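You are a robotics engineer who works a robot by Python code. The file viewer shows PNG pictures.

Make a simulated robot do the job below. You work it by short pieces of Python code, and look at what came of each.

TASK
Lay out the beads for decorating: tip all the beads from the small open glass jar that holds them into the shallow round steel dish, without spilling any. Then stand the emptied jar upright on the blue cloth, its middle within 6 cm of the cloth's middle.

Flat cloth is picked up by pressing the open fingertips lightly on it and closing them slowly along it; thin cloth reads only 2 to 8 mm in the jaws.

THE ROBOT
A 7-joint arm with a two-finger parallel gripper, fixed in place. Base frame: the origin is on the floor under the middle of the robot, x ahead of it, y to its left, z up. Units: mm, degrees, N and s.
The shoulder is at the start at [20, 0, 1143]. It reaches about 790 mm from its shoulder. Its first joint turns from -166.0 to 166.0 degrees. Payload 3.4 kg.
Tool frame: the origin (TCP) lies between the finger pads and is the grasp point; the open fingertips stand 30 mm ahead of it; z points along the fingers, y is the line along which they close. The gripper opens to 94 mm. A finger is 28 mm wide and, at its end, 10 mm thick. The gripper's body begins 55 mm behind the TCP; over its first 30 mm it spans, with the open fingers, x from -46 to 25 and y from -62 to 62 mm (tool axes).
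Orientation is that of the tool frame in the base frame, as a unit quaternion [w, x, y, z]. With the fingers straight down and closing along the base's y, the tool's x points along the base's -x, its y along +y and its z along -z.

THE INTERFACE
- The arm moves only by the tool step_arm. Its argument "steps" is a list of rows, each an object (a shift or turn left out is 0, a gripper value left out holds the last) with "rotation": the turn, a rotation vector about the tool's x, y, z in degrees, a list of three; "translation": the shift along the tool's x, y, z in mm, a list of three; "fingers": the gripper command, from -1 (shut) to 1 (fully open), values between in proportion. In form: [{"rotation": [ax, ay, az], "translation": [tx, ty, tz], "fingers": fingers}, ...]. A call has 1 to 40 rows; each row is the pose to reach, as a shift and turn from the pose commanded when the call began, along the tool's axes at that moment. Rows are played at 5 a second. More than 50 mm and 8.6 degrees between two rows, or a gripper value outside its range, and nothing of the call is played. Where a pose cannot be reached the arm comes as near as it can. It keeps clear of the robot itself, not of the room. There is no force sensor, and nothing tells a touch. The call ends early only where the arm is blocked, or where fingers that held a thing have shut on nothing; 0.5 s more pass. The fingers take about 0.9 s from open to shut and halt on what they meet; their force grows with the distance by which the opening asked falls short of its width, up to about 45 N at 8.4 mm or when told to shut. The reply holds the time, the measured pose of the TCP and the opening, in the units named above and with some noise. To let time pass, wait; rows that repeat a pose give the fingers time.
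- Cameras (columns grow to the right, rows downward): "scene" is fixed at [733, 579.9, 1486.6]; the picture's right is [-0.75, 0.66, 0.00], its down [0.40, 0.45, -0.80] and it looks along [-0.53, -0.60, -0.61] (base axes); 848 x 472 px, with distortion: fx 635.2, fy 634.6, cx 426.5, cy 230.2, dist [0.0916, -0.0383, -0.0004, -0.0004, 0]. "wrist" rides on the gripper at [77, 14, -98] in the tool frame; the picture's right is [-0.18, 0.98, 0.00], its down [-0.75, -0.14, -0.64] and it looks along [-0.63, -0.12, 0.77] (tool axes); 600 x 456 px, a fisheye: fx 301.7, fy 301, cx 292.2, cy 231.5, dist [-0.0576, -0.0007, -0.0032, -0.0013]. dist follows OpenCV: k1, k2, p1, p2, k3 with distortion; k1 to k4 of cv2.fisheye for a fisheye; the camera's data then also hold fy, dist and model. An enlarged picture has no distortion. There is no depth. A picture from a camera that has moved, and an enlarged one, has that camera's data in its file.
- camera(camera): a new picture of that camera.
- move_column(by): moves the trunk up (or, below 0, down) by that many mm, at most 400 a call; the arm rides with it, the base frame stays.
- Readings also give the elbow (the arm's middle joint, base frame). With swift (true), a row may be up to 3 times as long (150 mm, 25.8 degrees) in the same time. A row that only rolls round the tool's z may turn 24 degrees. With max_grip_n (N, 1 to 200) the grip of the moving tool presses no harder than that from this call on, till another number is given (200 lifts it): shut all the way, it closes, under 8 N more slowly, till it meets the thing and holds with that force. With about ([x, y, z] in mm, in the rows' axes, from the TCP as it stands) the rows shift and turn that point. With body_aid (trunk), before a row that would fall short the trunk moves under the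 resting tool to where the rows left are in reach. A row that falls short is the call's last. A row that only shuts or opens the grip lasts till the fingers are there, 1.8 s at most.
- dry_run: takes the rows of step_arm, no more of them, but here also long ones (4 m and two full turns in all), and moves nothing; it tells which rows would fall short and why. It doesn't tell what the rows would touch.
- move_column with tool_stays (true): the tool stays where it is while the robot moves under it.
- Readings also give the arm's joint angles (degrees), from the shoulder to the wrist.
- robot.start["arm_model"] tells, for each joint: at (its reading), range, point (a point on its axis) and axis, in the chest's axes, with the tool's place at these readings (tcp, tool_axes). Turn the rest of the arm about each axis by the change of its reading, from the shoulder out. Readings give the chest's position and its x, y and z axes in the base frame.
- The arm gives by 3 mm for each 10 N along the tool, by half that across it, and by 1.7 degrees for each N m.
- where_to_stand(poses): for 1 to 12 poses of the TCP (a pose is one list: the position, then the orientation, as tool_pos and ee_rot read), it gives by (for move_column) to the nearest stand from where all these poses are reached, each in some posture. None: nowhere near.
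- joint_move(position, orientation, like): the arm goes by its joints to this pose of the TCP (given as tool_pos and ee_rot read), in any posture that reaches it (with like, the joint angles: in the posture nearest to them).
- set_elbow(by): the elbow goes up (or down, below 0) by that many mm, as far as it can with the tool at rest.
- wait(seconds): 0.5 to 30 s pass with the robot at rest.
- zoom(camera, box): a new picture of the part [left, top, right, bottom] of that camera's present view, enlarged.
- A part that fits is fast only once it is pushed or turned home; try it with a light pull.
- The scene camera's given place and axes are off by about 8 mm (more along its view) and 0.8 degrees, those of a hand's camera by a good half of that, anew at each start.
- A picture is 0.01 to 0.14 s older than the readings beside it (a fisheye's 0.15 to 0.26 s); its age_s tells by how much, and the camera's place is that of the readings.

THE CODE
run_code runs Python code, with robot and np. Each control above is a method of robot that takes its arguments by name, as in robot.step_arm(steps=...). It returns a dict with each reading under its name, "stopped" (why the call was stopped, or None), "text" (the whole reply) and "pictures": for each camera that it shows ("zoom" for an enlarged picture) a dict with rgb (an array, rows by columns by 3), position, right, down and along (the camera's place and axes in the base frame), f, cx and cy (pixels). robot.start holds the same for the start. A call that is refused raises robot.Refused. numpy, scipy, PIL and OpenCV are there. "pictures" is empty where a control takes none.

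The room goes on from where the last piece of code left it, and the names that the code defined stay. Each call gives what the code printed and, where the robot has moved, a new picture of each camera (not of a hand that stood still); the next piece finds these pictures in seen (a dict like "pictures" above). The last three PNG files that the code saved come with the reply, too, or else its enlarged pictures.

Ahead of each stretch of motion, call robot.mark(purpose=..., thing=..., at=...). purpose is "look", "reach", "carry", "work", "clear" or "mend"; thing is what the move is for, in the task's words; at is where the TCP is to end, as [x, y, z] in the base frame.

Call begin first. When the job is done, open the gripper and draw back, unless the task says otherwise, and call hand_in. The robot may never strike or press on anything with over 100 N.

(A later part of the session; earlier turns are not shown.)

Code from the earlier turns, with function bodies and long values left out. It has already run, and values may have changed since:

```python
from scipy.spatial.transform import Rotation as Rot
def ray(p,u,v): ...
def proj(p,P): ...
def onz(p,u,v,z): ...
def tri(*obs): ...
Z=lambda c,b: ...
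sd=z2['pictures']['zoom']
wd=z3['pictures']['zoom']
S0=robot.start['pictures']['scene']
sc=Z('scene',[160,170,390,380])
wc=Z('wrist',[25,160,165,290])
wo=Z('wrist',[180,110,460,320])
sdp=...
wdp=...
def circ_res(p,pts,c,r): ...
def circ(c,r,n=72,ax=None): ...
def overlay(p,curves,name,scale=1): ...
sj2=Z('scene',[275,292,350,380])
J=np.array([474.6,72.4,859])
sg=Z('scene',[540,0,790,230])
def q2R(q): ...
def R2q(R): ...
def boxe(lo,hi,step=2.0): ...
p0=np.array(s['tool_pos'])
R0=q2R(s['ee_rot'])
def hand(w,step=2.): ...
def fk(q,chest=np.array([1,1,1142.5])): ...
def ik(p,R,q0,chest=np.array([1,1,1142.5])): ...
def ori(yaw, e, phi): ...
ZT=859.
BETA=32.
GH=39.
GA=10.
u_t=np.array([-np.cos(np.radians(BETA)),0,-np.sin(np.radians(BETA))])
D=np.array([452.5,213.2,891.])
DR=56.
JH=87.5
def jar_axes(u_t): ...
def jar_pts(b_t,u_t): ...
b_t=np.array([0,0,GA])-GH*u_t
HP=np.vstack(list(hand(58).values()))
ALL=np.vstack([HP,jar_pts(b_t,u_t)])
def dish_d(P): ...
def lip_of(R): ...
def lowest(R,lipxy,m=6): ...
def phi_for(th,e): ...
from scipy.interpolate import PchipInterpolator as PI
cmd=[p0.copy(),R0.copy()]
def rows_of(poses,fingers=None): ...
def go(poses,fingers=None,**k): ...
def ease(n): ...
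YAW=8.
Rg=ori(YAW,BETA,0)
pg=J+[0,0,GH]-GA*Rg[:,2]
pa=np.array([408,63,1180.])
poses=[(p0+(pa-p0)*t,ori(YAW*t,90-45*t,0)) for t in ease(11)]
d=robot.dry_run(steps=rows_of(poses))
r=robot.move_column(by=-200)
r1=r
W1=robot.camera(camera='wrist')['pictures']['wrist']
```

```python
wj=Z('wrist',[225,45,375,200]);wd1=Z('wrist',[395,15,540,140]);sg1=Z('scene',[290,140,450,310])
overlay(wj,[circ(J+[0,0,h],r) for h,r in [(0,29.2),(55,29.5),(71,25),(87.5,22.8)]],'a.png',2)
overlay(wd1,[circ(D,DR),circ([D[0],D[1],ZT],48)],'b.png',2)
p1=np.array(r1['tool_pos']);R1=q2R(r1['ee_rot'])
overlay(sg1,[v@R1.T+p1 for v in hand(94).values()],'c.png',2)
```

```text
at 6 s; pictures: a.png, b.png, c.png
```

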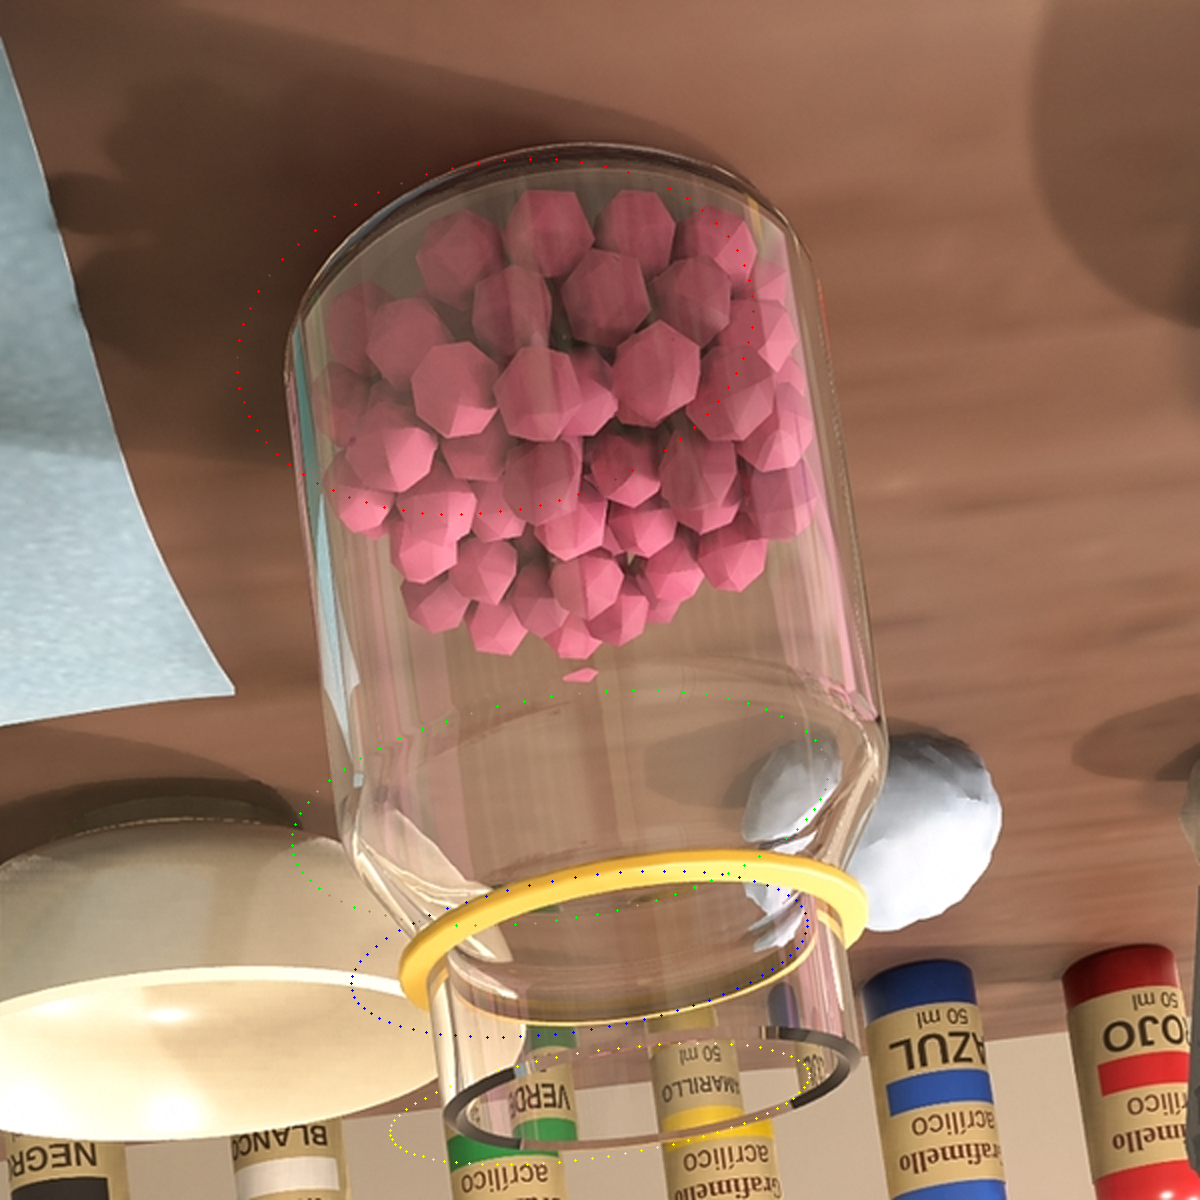

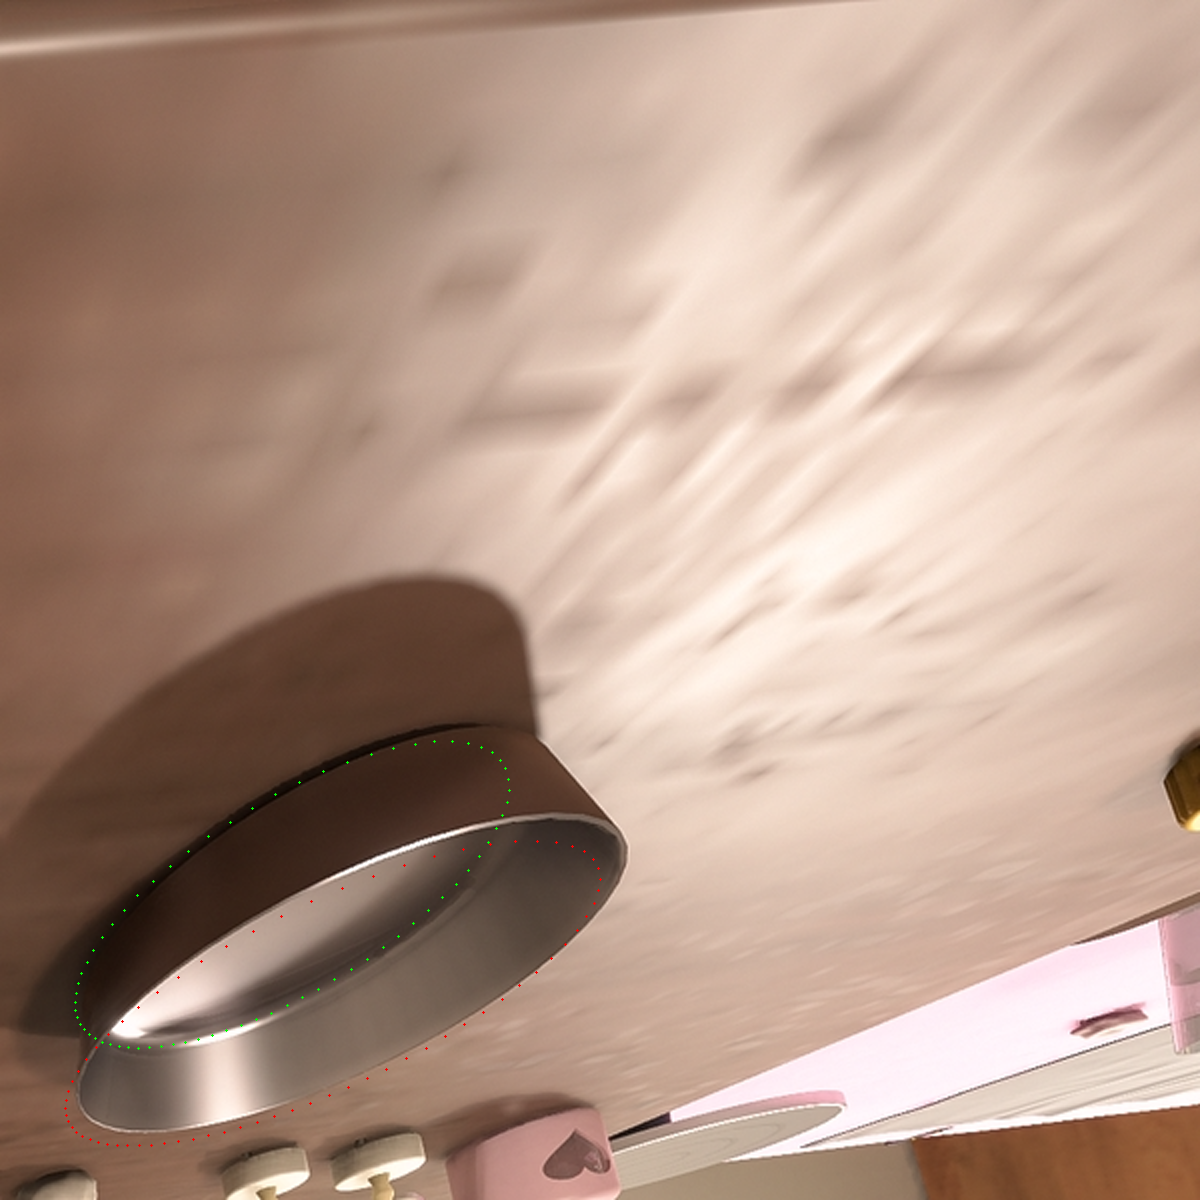

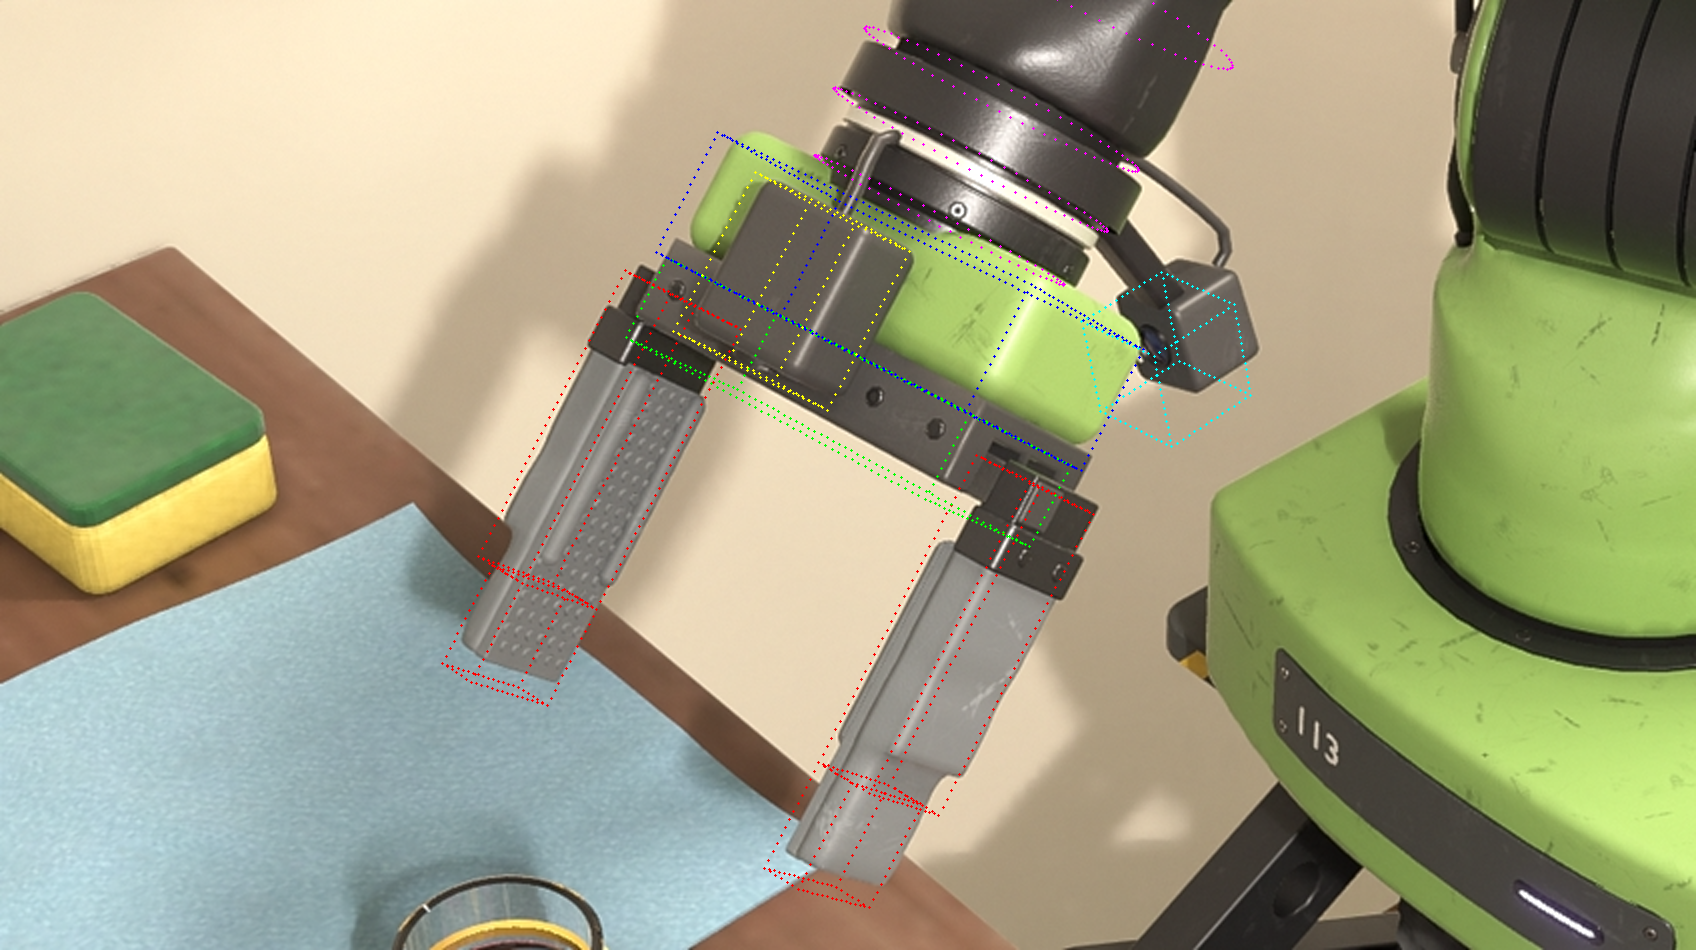

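```python
h2=lambda L:[((u+.5)/2-.5,(v+.5)/2-.5) for u,v in L]
def adj(p,x,Rt=None):
    q=dict(p);dt=x[:3];dr=np.radians(x[3:6])
    if Rt is not None: dt=Rt@dt;dr=Rt@dr
    M=Rot.from_rotvec(dr).as_matrix();q['position']=np.array(p['position'])+dt
    for k in ('right','down','along'): q[k]=M@np.array(p[k])
    return q
def pres(p,uv,X):
    o,d=ray(p,*uv);v=X-o;return list(v-d*(v@d))
def cres(p,pts,c,r):
    C=circ(c,r,720);out=[]
    for uv in pts:
        o,d=ray(p,*uv);V=C-o;dist=np.linalg.norm(V-np.outer(V@d,d),axis=1).min()
        out.append(dist*np.sign(np.linalg.norm(onz(p,*uv,c[2])[:2]-c[:2])-r))
    return out
wj_rim=h2([(441,1117),(460,1087),(515,1064),(765,1026),(830,1031),(862,1057),(840,1088),(795,1108),(650,1141),(520,1148),(465,1139)])
wj_base=h2([(300,305),(350,235),(430,180),(510,150),(590,141),(680,155),(750,188),(800,240)])
sj_rim=h2([(581,220),(600,160),(650,108),(730,66),(810,54),(890,66),(960,105),(993,170),(975,240),(920,298),(840,333),(760,342),(670,326),(605,280)])
sj_base=h2([(625,815),(690,878),(760,901),(830,908),(920,895),(1010,858),(1080,800),(1112,740)])
wd1p=h2([(78,1085),(100,1040),(170,975),(270,910),(380,857),(480,824),(560,814),(610,825),(628,855),(605,905),(540,968),(450,1030),(350,1080),(250,1117),(160,1132),(100,1122)])
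cl=[(357,441),(195,264)]
def F(x):
    xs,xw=x[:6],x[6:12];Jx=x[12:15];jh,jr,jb=x[15:18];Dx=x[18:21];dr=x[21];fw,fz=x[22:24];zt=Jx[2]
    S=lambda p:adj(p,xs);Wa=lambda p:adj(p,xw,R0);Wb=lambda p:adj(p,xw,R1)
    e=list(xs/[5,5,5,.5,.5,.5]*.5)+list(xw/[2.7,2.7,2.7,.3,.3,.3]*.5)+[(fw-13)*.3,(fz-30)*.5]
    top=Jx+[0,0,jh]
    e+=[.6*v for v in cres(S(sj2),sj_rim,top,jr)+cres(Wb(wj),wj_rim,top,jr)+cres(S(sj2),sj_base,Jx+[0,0,1],jb)+cres(Wb(wj),wj_base,Jx+[0,0,1],jb)]
    e+=[.5*v for v in cres(S(sd),sdp,Dx,dr)+cres(Wa(wd),wdp,Dx,dr)+cres(Wb(wd1),wd1p,Dx,dr)]
    for i,(a,b,dz) in enumerate([((361,33),(90,256),0),((459,136.5),(287,245.5),1),((634,277),(516,200),1)]):
        X=np.r_[x[24+2*i:26+2*i],zt+dz];e+=[.6*v for v in pres(S(sc),a,X)+pres(Wa(wc),b,X)]
    X=np.r_[x[30:32],zt+1];e+=pres(S(sj2),h2([(133,795)])[0],X)+pres(Wb(wj),h2([(235,694)])[0],X)
    T=lambda a,b:np.array([a*fw,b*47,fz])
    for uv,t in [((12,107),T(1,-1)),((116,329),T(-1,-1))]: e+=pres(Wa(wd),uv,R0@t+p0)
    for uv,t in [((425,171),T(1,1)),((420,270),T(-1,1))]: e+=pres(Wa(wo),uv,R0@t+p0)
    for uv,t in zip(h2([(525,717),(593,682),(874,897)]),[T(-1,-1),T(1,-1),T(-1,1)]): e+=pres(S(sg),uv,R0@t+p0)
    for uv,t in zip(h2([(482,658),(555,682),(787,850)]),[T(-1,-1),T(1,-1),T(-1,1)]): e+=pres(S(sg1),uv,R1@t+p1)
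    return np.array(e)
x0=np.r_[np.zeros(12),J,87.5,22.8,29,D,56,13,30,333,-351,351,-176,347,24,544,24]
def jac(x):
    Jm=[]
    for i in range(len(x)):
        h=0.05 if i in (3,4,5,9,10,11) else 0.5
        a=x.copy();b=x.copy();a[i]+=h;b[i]-=h;Jm.append((F(a)-F(b))/2/h)
    return np.array(Jm).T
x=x0.copy()
for it in range(5):
    x=x-np.linalg.lstsq(jac(x),F(x),rcond=None)[0]
np.set_printoptions(suppress=True,precision=2,linewidth=160)
print(x[:6],x[6:12],'\njar',x[12:18],'\ndish',x[18:22],'finger',x[22:24],x[24:]);f=F(x);print(f.std(),np.abs(f).max(),f[-36:])
XS,XW=x[:6].copy(),x[6:12].copy();xb=x.copy()
```

```text
[ 7.6  -6.79  1.3   0.66  0.21 -0.24] [-6.21 -0.94  6.36  0.4  -0.11 -0.22] 
jar [479.68  76.82 860.32  86.64  22.42  28.87] 
dish [456.99 213.31 889.3   55.36] finger [13.3  29.45] [ 340.24 -335.53  356.9  -170.27  352.48   26.57  549.83   30.51]
0.3038449926145023 1.285157891540564 [-0.23  0.07  0.01  0.23 -0.07  0.46  0.23  0.51 -0.15 -0.16  0.28 -0.25  0.02  0.    0.01 -0.39 -0.02 -0.28 -0.18  0.61 -0.29 -0.33  0.12  0.38  0.05 -0.64
  0.31 -0.31  0.38 -0.23 -0.09 -0.04  0.09  0.85 -1.29  0.63]
at 6 s; pictures: none, as the robot has not moved
```

```python
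J=xb[12:15].copy();ZT=J[2];JH=xb[15];D=xb[18:21].copy();DR=xb[21]
Rg=ori(YAW,BETA,0);pg=J+[0,0,GH]-GA*Rg[:,2];print(pg)
cmd[0]=p1.copy()
robot.mark(purpose='reach',thing='small open glass jar',at=pg.round(0).tolist())
poses=[(p1+(pg-p1)*t,ori(YAW,45+(BETA-45)*t,0)) for t in ease(9)]
r2=go(poses,1)
```

```text
[471.28  75.64 904.62]
time: 8.4
tool_pos: [471.2, 77.9, 902.1]
ee_rot: [0.483, -0.059, 0.873, 0.034]
width: 94.1
joint angles: [-23.5, 21.2, -16.3, 135.2, -3.3, -33.6, 3.5]
elbow: [158.6, 48.9, 1233.5]
joints allow a turn about the tool's z of: [170.0, -170.0]
trunk travel left (down, up): [-63.0, 323.0]
chest position: [0.8, 1.4, 943.5]
chest axes: [[1.0, 0.0, -0.0013], [0.0, 1.0, -0.001], [0.0013, 0.001, 1.0]]
err [-0.1  2.3 -2.5] [ 0.12  0.1  -0.19]
at 8 s; pictures: scene, wrist
```

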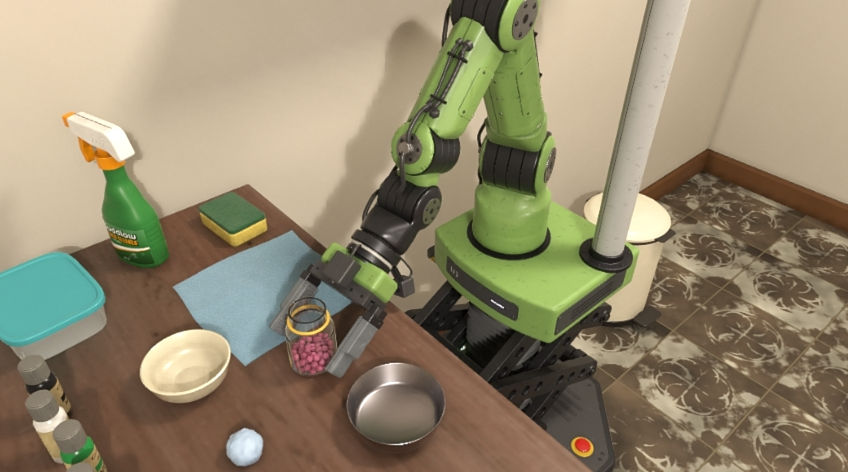

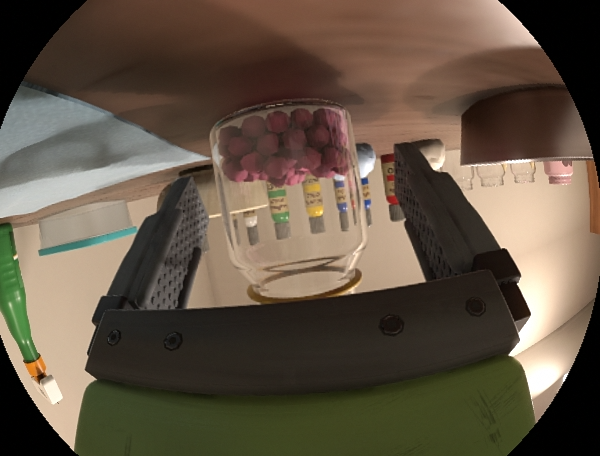

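```python
p2=np.array(r2['tool_pos']);R2=q2R(r2['ee_rot'])
w=adj(robot.camera(camera='wrist')['pictures']['wrist'],XW,R2)
cur=[circ(J+[0,0,h],r) for h,r in [(1,28.9),(55,29),(71,25),(JH,22.4)]]+[circ(D,DR),hand(94)['f']@R2.T+p2]
overlay(w,cur,'a.png',3)
overlay(adj(Z('scene',[265,235,450,450]),XS),cur,'b.png',2)
```

```text
at 8 s; pictures: a.png, b.png
```

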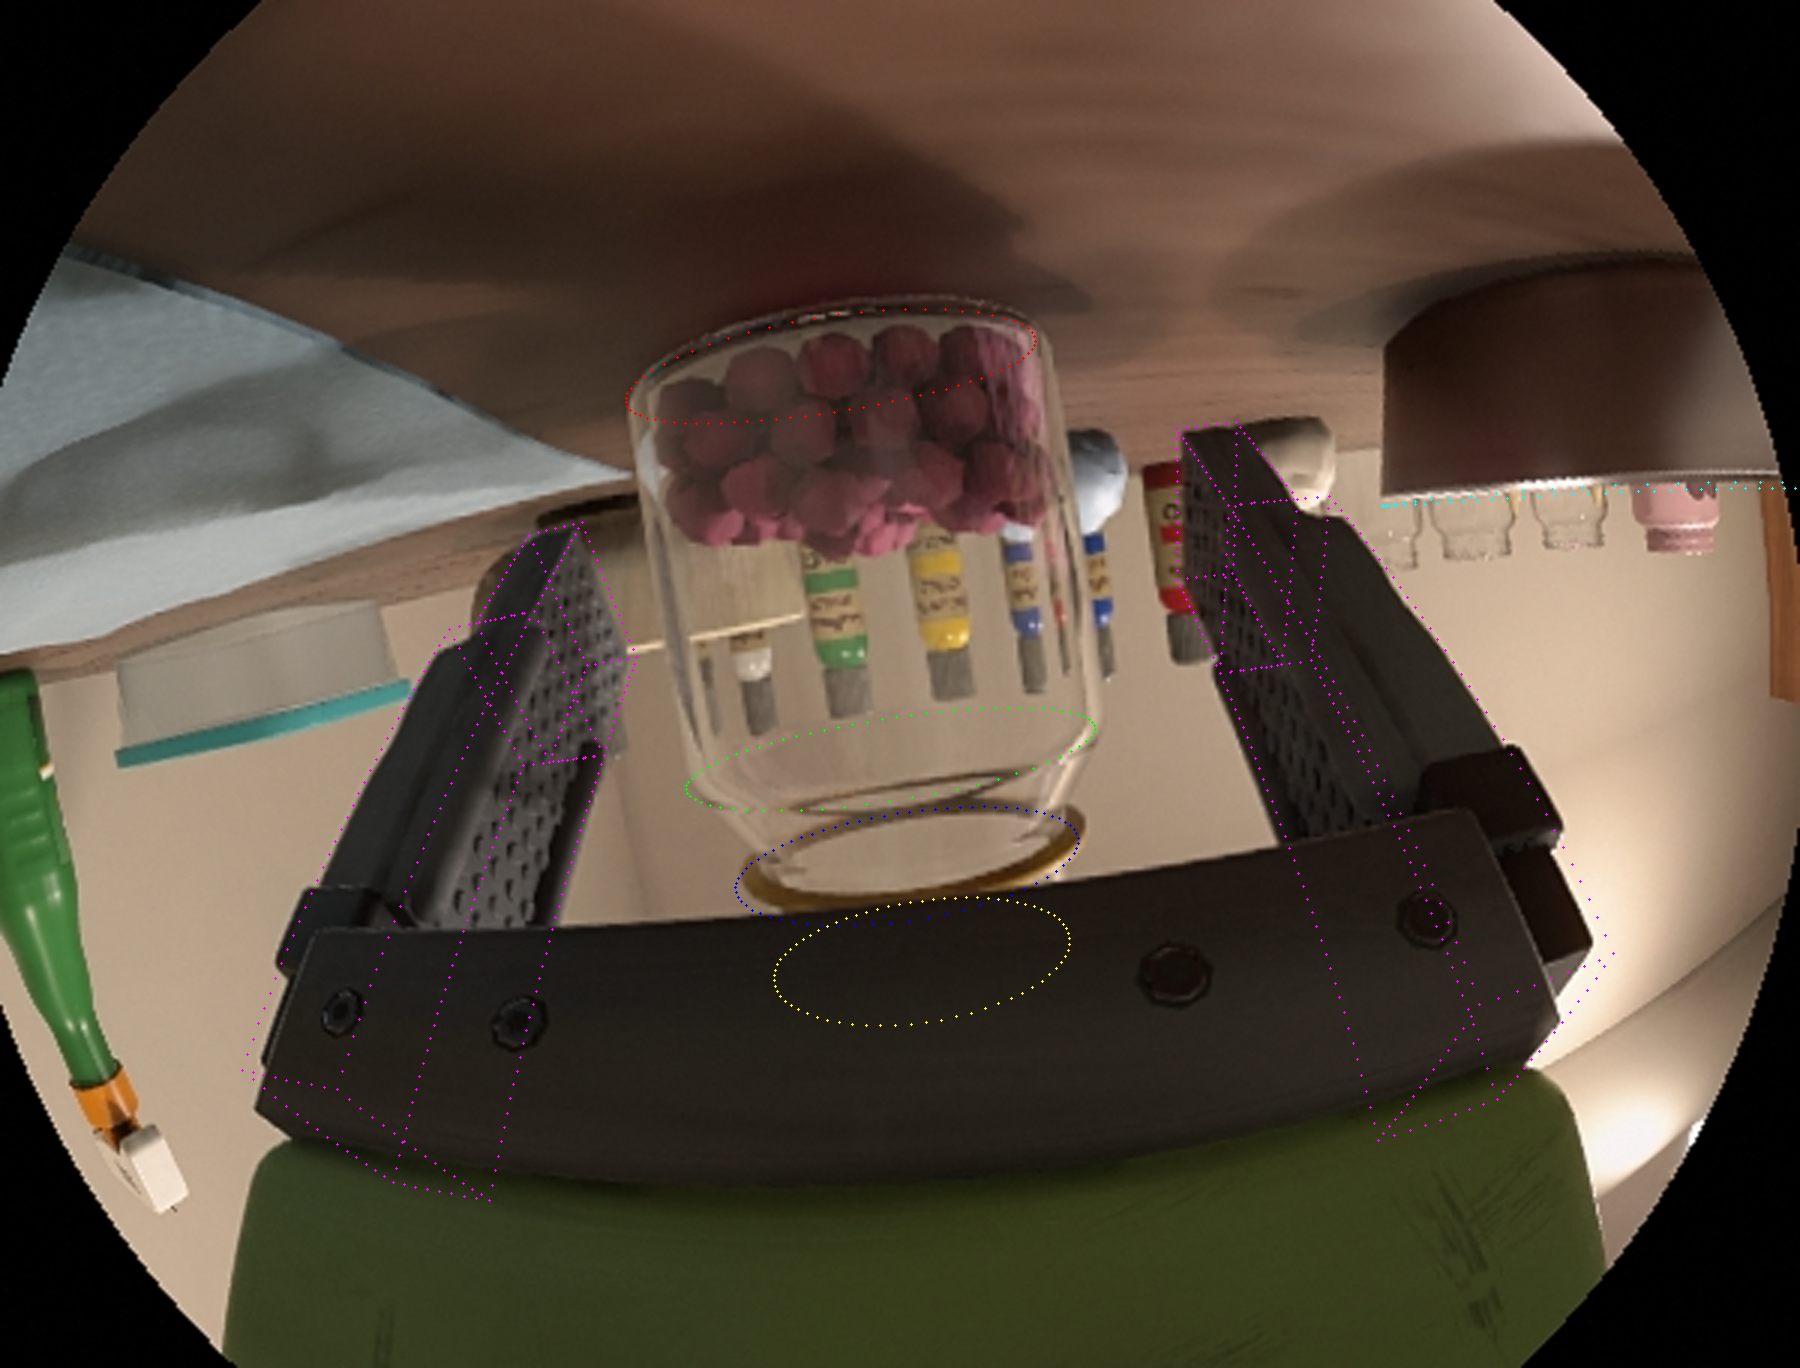

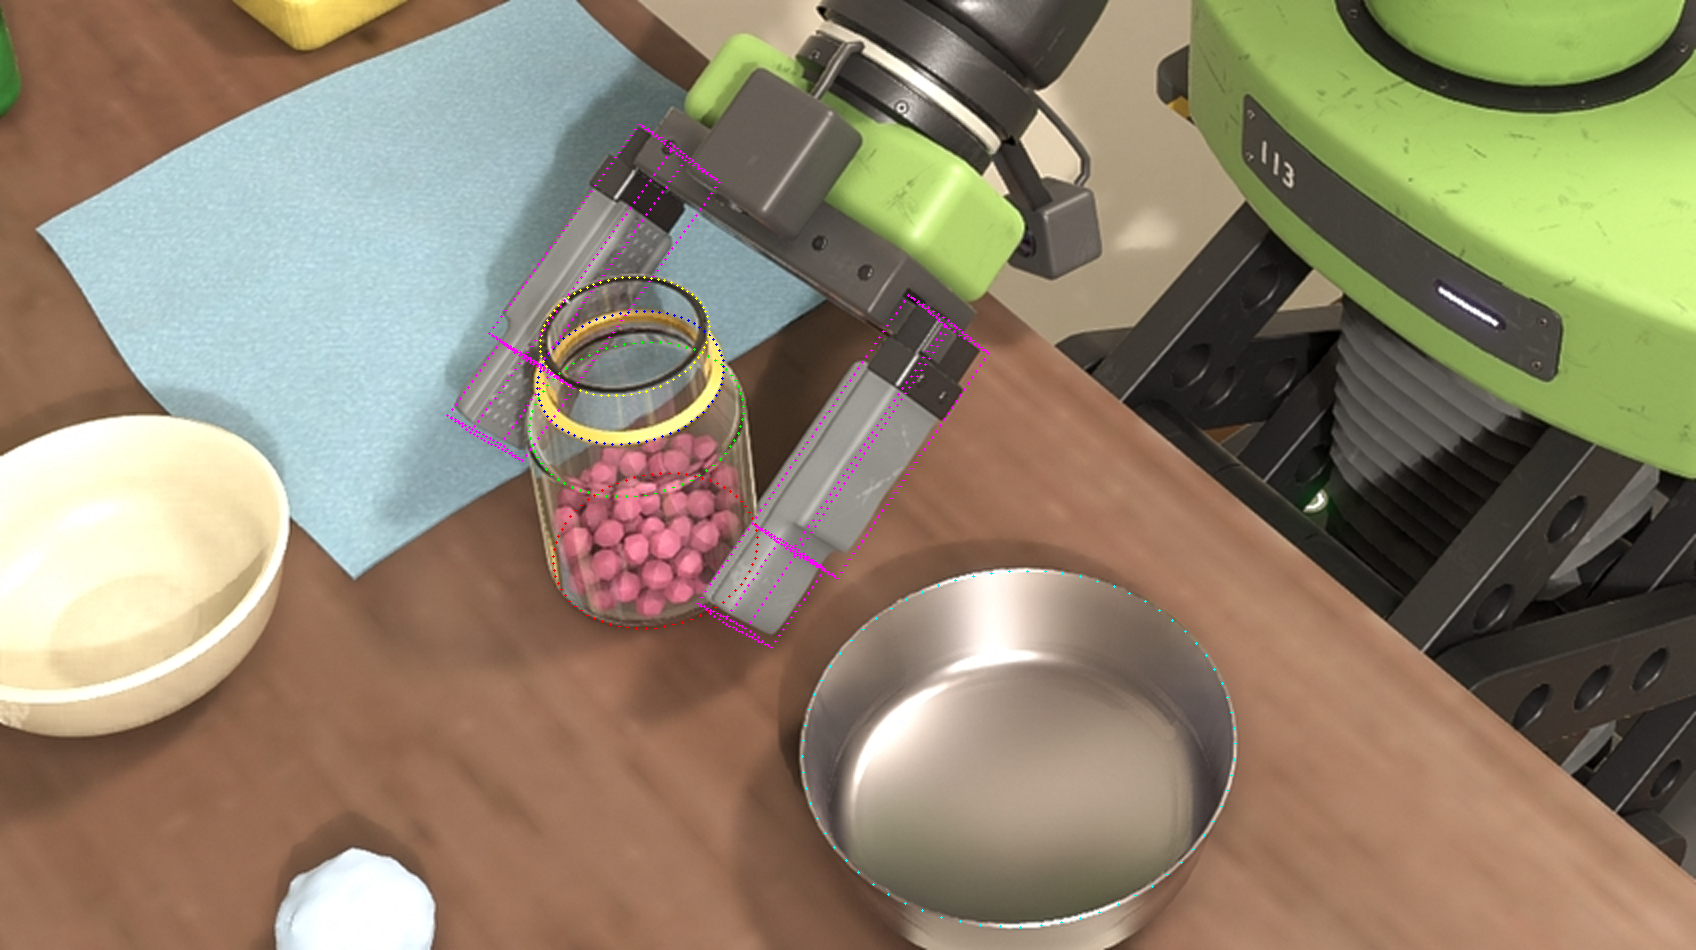

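```python
cmd[0]=p2.copy()
pc=p2-1.5*Rg[:,1]
J[2]=ZT=859.7
b_t=Rg.T@(J-pc);b_t[1]=0;print(b_t)
ALL=np.vstack([HP,jar_pts(b_t,u_t)])
# key: tilt, yaw, e, lip offset, lip z
K=np.array([[70,8,41,24,931],[85,8,42,19,915],[95,8,40,17,904],[105,8,34,15,898],[115,8,26,13,894],[125,8,17,11,892],[135,8,8,9,893],[148,8,-3,6,899]],float)
KI=PI(K[:,0],K[:,1:])
def pour(th):
    yw,e,o,z=KI(th);ph=phi_for(th,e);R=ori(yw,e,ph);l,u=lip_of(R);d=u[:2]/np.linalg.norm(u[:2])
    return np.r_[D[:2]-o*d,z]-l,R
q=np.array(r2['joint angles']);ch=np.array(r2['chest position'])
pe,Re=pour(70);ph70=phi_for(70,41)
CK=PI([0,.2,.45,.72,1],[np.r_[pc,32,0],np.r_[pc+[0,3,28],33,3],np.r_[pc[0],pc[1]+35,pe[2]+6,36,30],np.r_[pe[0]-4,pe[1]-17,pe[2]+6,39,66],np.r_[pe,41,ph70]])
def carry(t):
    v=CK(t);return v[:3],ori(YAW,v[3],v[4])
path=[carry(t) for t in np.linspace(0,1,13)[1:]]+[pour(t) for t in np.r_[75:146:5,148]]
for p,R in path:
    q,err=ik(p,R,q,ch);l,u=lip_of(R)
    print(round(np.degrees(np.arccos(u[2]))),p.round(0),'lip',(p+l).round(0),'clear',dish_d(ALL@R.T+p).min().round(1),q.round(0),round(err,1))
print(robot.dry_run(steps=rows_of(path))['text'])
```

```text
[31.59  0.   29.46]
1 [471.  77. 916.] lip [487.  98. 960.] clear 5.4 [-24.  19. -16. 134.  -3. -30.   3.] 0.0
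2 [471.  79. 927.] lip [485. 101. 970.] clear 15.6 [-25.  18. -16. 133.  -2. -27.   2.] 0.0
5 [471.  83. 935.] lip [483. 108. 977.] clear 21.8 [-26.  16. -16. 132.  -1. -24.  -1.] 0.0
12 [471.  95. 941.] lip [479. 127. 980.] clear 25.3 [-28.  15. -15. 130.   2. -20.  -8.] 0.0
22 [471. 108. 945.] lip [475. 146. 978.] clear 26.4 [-30.  15. -14. 128.   5. -16. -17.] 0.0
30 [473. 116. 946.] lip [473. 159. 972.] clear 22.8 [-31.  16. -14. 126.   6. -14. -26.] 0.0
40 [479. 122. 946.] lip [475. 169. 965.] clear 20.5 [-32.  17. -14. 124.   6. -11. -38.] 0.0
48 [486. 127. 946.] lip [477. 176. 957.] clear 18.1 [-32.  18. -14. 121.   6.  -9. -49.] 0.0
55 [489. 133. 946.] lip [476. 182. 951.] clear 14.7 [-33.  18. -14. 119.   6.  -7. -58.] 0.0
61 [491. 138. 944.] lip [474. 186. 944.] clear 11.1 [-34.  19. -15. 118.   6.  -6. -66.] 0.0
66 [492. 143. 942.] lip [472. 190. 937.] clear 7.9 [-34.  20. -15. 117.   6.  -5. -72.] 0.0
70 [492. 148. 940.] lip [470. 193. 931.] clear 5.5 [-35.  20. -15. 116.   7.  -4. -78.] 0.0
75 [496. 153. 939.] lip [470. 196. 926.] clear 6.4 [-36.  21. -15. 115.   6.  -2. -85.] 0.0
80 [499. 159. 939.] lip [471. 198. 920.] clear 7.5 [-36.  22. -15. 113.   7.  -1. -93.] 0.0
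85 [501. 165. 938.] lip [471. 200. 915.] clear 8.6 [ -37.   23.  -16.  112.    7.   -1. -101.] 0.0
90 [503. 172. 936.] lip [471. 202. 909.] clear 9.4 [ -38.   24.  -16.  112.    7.   -1. -108.] 0.0
95 [504. 178. 935.] lip [471. 204. 904.] clear 8.9 [ -40.   25.  -16.  112.    9.   -3. -115.] 0.0
100 [503. 184. 935.] lip [471. 206. 901.] clear 8.9 [ -42.   25.  -17.  113.   10.   -7. -119.] 0.0
105 [501. 188. 936.] lip [471. 207. 898.] clear 9.7 [ -44.   25.  -17.  116.   13.  -13. -122.] 0.0
110 [498. 192. 937.] lip [470. 208. 896.] clear 11.0 [ -46.   26.  -17.  118.   16.  -19. -123.] 0.0
115 [494. 195. 938.] lip [469. 209. 894.] clear 13.0 [ -48.   27.  -17.  121.   20.  -25. -122.] 0.0
120 [490. 197. 939.] lip [468. 209. 893.] clear 14.5 [ -51.   29.  -18.  124.   25.  -32. -119.] 0.0
125 [485. 199. 940.] lip [467. 210. 892.] clear 16.6 [ -54.   31.  -19.  127.   32.  -38. -113.] 0.0
130 [480. 201. 942.] lip [466. 210. 892.] clear 19.5 [ -57.   35.  -20.  129.   41.  -43. -105.] 0.0
135 [475. 203. 944.] lip [466. 210. 893.] clear 15.6 [-62.  40. -23. 131.  50. -47. -95.] 0.0
140 [470. 205. 946.] lip [465. 211. 894.] clear 12.6 [-66.  46. -27. 132.  60. -49. -82.] 0.0
145 [465. 207. 949.] lip [463. 211. 897.] clear 11.0 [-70.  53. -31. 133.  69. -48. -70.] 0.0
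148 [462. 208. 951.] lip [463. 212. 899.] clear 10.5 [-72.  57. -33. 134.  73. -48. -64.] 0.0
every row is in reach
at 8 s; pictures: scene, wrist
```

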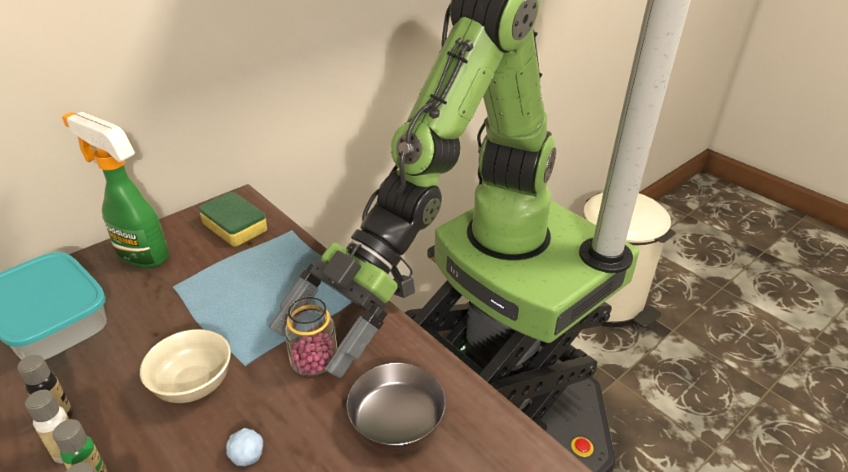

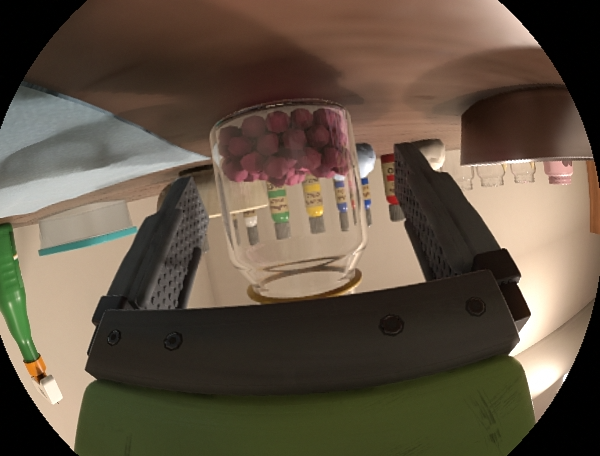

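```python
r3=go([(pc,Rg),(pc,Rg)],[0.7,-1],max_grip_n=30)
```

```text
time: 9.8
tool_pos: [472.2, 75.5, 903.1]
ee_rot: [0.483, -0.059, 0.873, 0.034]
width: 61.8
joint angles: [-23.1, 21.2, -16.3, 135.0, -3.8, -33.5, 3.0]
elbow: [158.2, 48.4, 1232.2]
joints allow a turn about the tool's z of: [170.0, -170.0]
trunk travel left (down, up): [-63.0, 323.0]
chest position: [0.8, 1.4, 943.6]
chest axes: [[1.0, 0.0, -0.0013], [0.0, 1.0, -0.001], [0.0013, 0.001, 1.0]]
err [ 0.8 -0.9  1. ] [ 0.12  0.1  -0.19]
at 10 s; pictures: scene, wrist
```

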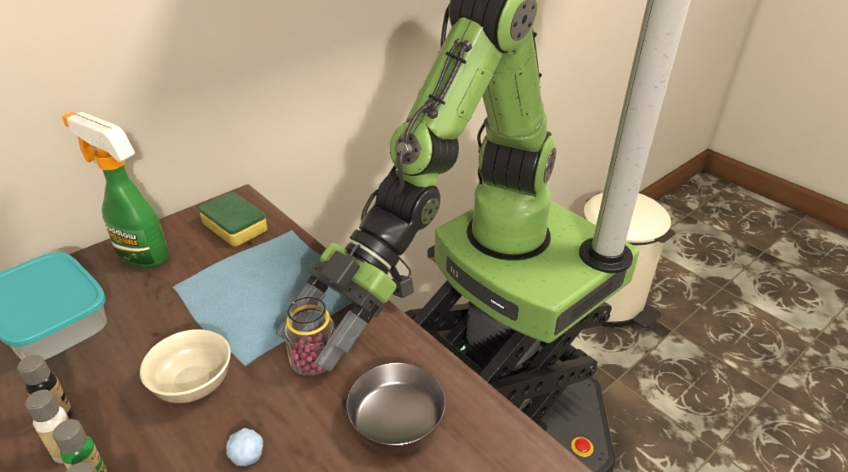

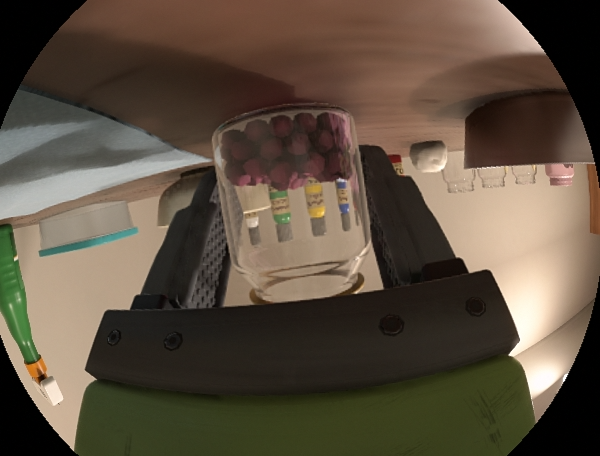

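```python
c=robot.camera(camera='wrist');print(c['text'])
p3=np.array(r3['tool_pos']);R3=q2R(r3['ee_rot'])
w=adj(c['pictures']['wrist'],XW,R3);Wg=w
cur=[circ(J+[0,0,h],r) for h,r in [(1,28.9),(55,29),(71,25),(JH,22.4)]]+[circ(D,DR),hand(61.8)['f']@R3.T+p3]
overlay(w,cur,'a.png',3)
overlay(adj(Z('scene',[265,275,385,385]),XS),cur,'b.png',2)
```

```text
taken
at 10 s; pictures: a.png, b.png
```

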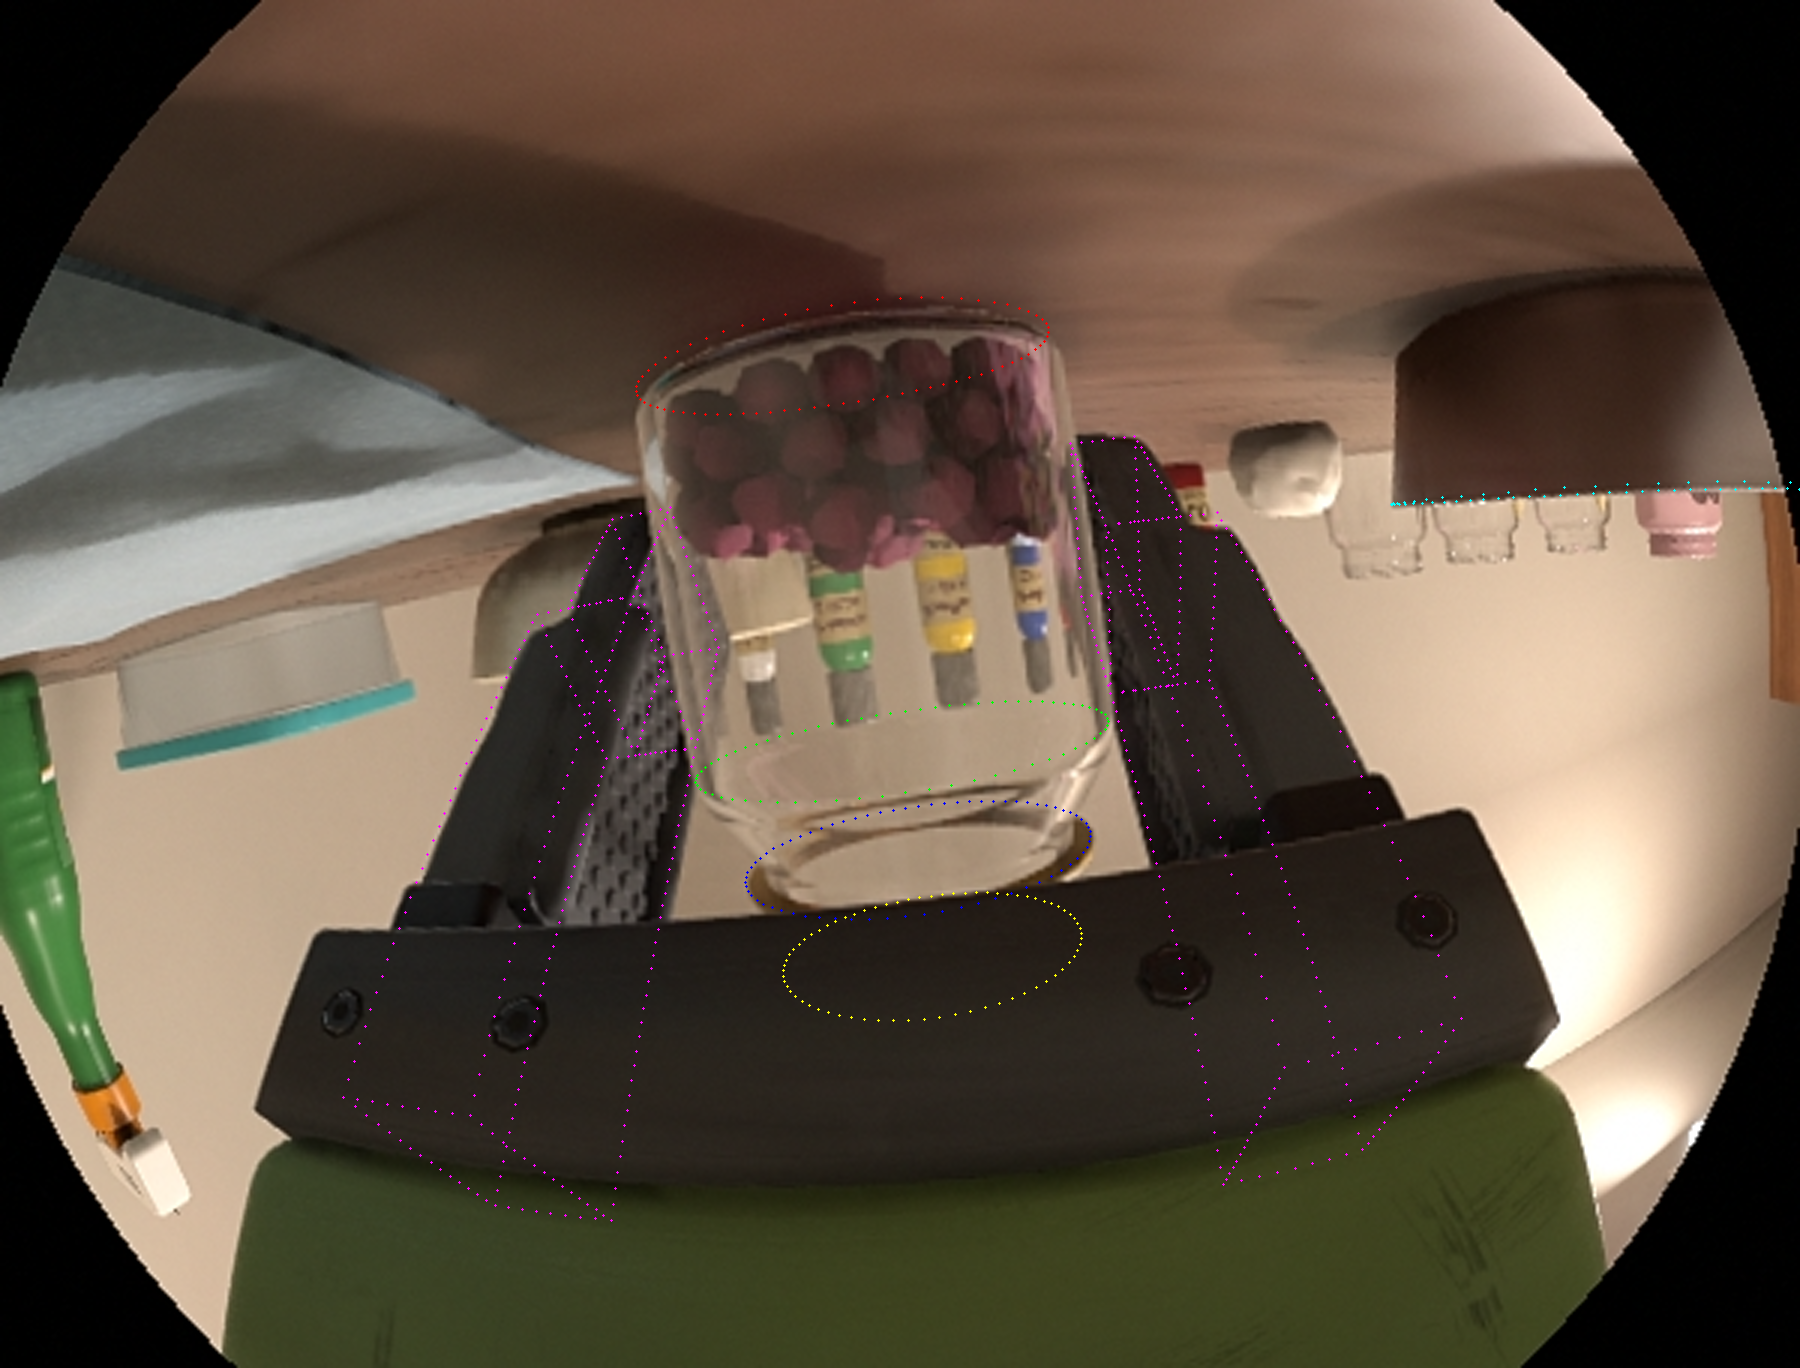

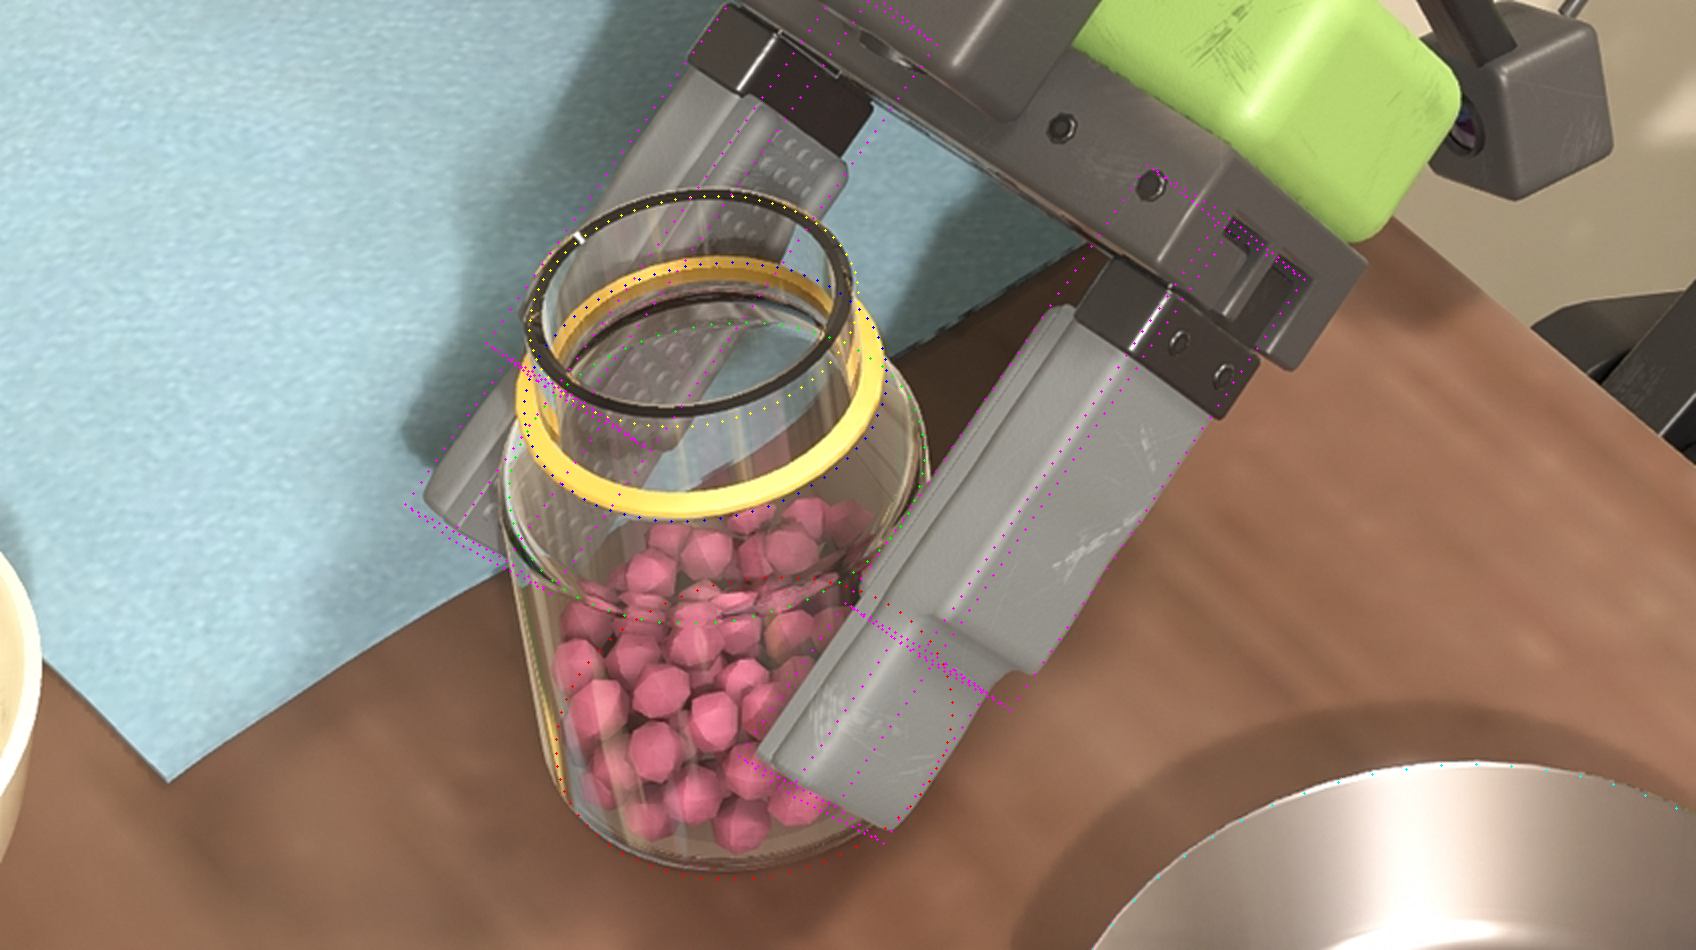

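```python
a=Z('wrist',[320,135,420,285]);b=Z('wrist',[170,155,270,305]);c=Z('scene',[280,300,350,370])
```

```text
at 10 s; pictures: 029_zoom.png, 030_zoom.png, 031_zoom.png
```

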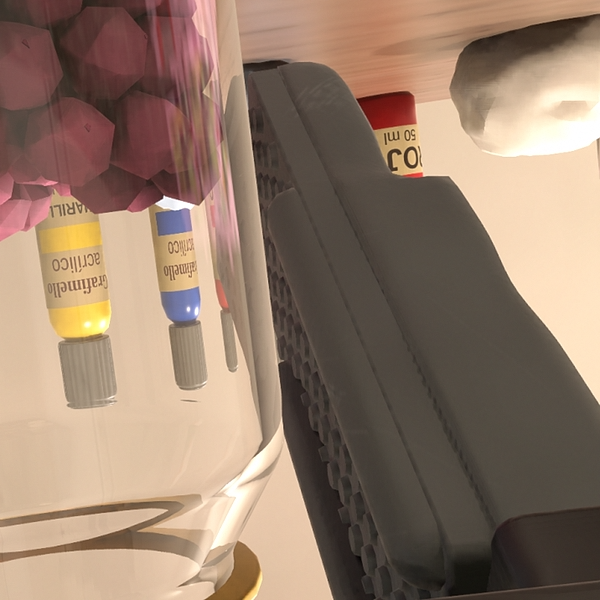

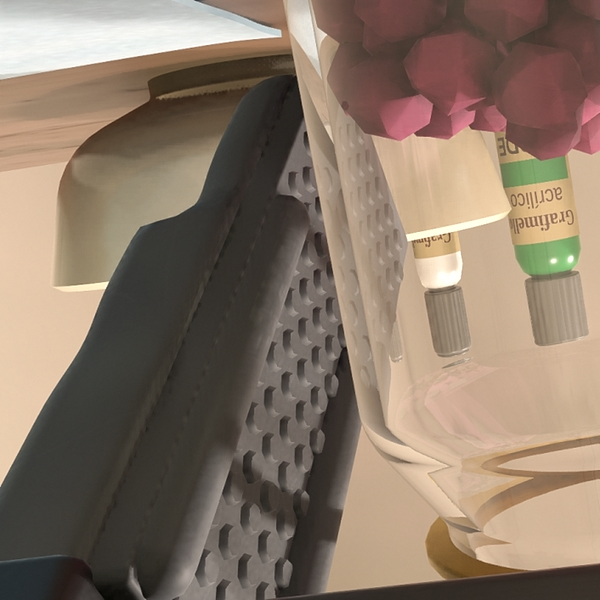

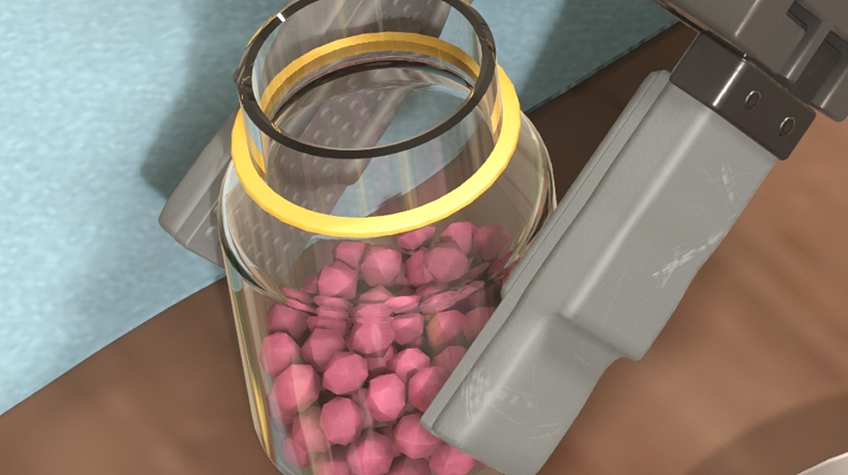

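```python
def tool_pt(p,uv,ax,val,pp,RR):
    o,d=ray(adj(p,XW,RR),*uv);o=np.array([77,14,-98])+XW[:3];d=RR.T@d
    return o+d*(val-o[ax])/d[ax]
for n,p,uv,xv in [('R low rail inner end',a,(270,203),12),('R low rail base end',a,(297,188),13.3),('R tip inner',a,(243,68),13.3),('R low rail rear',a,(402,585),12),('R up rail end',a,(280,362),-11),('R up rail inner',a,(310,510),-12),
                  ('L low rail inner end',b,(309,200),12),('L low rail base',b,(272,197),13.3),('L low rail rear',b,(190,590),12),('L up rail inner',b,(345,510),-12),('L up rail end',b,(398,350),-12)]:
    print(n,tool_pt(p,uv,0,xv,p3,R3))
# jar silhouette distance from assumed axis
bt=R3.T@(J-p3);print(bt);bt[1]=0
o=np.array([77,14,-98])+XW[:3]
for p,uv in [(a,(240,50)),(a,(261,210)),(a,(279,380)),(b,(290,50)),(b,(325,230)),(b,(355,390))]:
    d=R3.T@ray(adj(p,XW,R3),*uv)[1];n=np.cross(d,u_t);n/=np.linalg.norm(n);print(n@(o-bt))
```

```text
R low rail inner end [12.   30.    2.39]
R low rail base end [13.3  32.61  2.3 ]
R tip inner [13.3  32.22 30.78]
R low rail rear [ 12.    29.34 -46.  ]
R up rail end [-11.    31.33   5.14]
R up rail inner [-12.    29.95 -16.96]
L low rail inner end [ 12.   -27.16   2.32]
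L low rail base [ 13.3  -30.61   1.87]
L low rail rear [ 12.   -25.9  -45.95]
L up rail inner [-12.   -27.27 -19.28]
L up rail end [-12.   -24.98   4.65]
[32.74  0.19 29.48]
-30.188804624449382
-30.46449422095259
-30.319311353644643
28.807532524994297
28.558928476783127
28.4445638816671
at 10 s; pictures: none, as the robot has not moved
```

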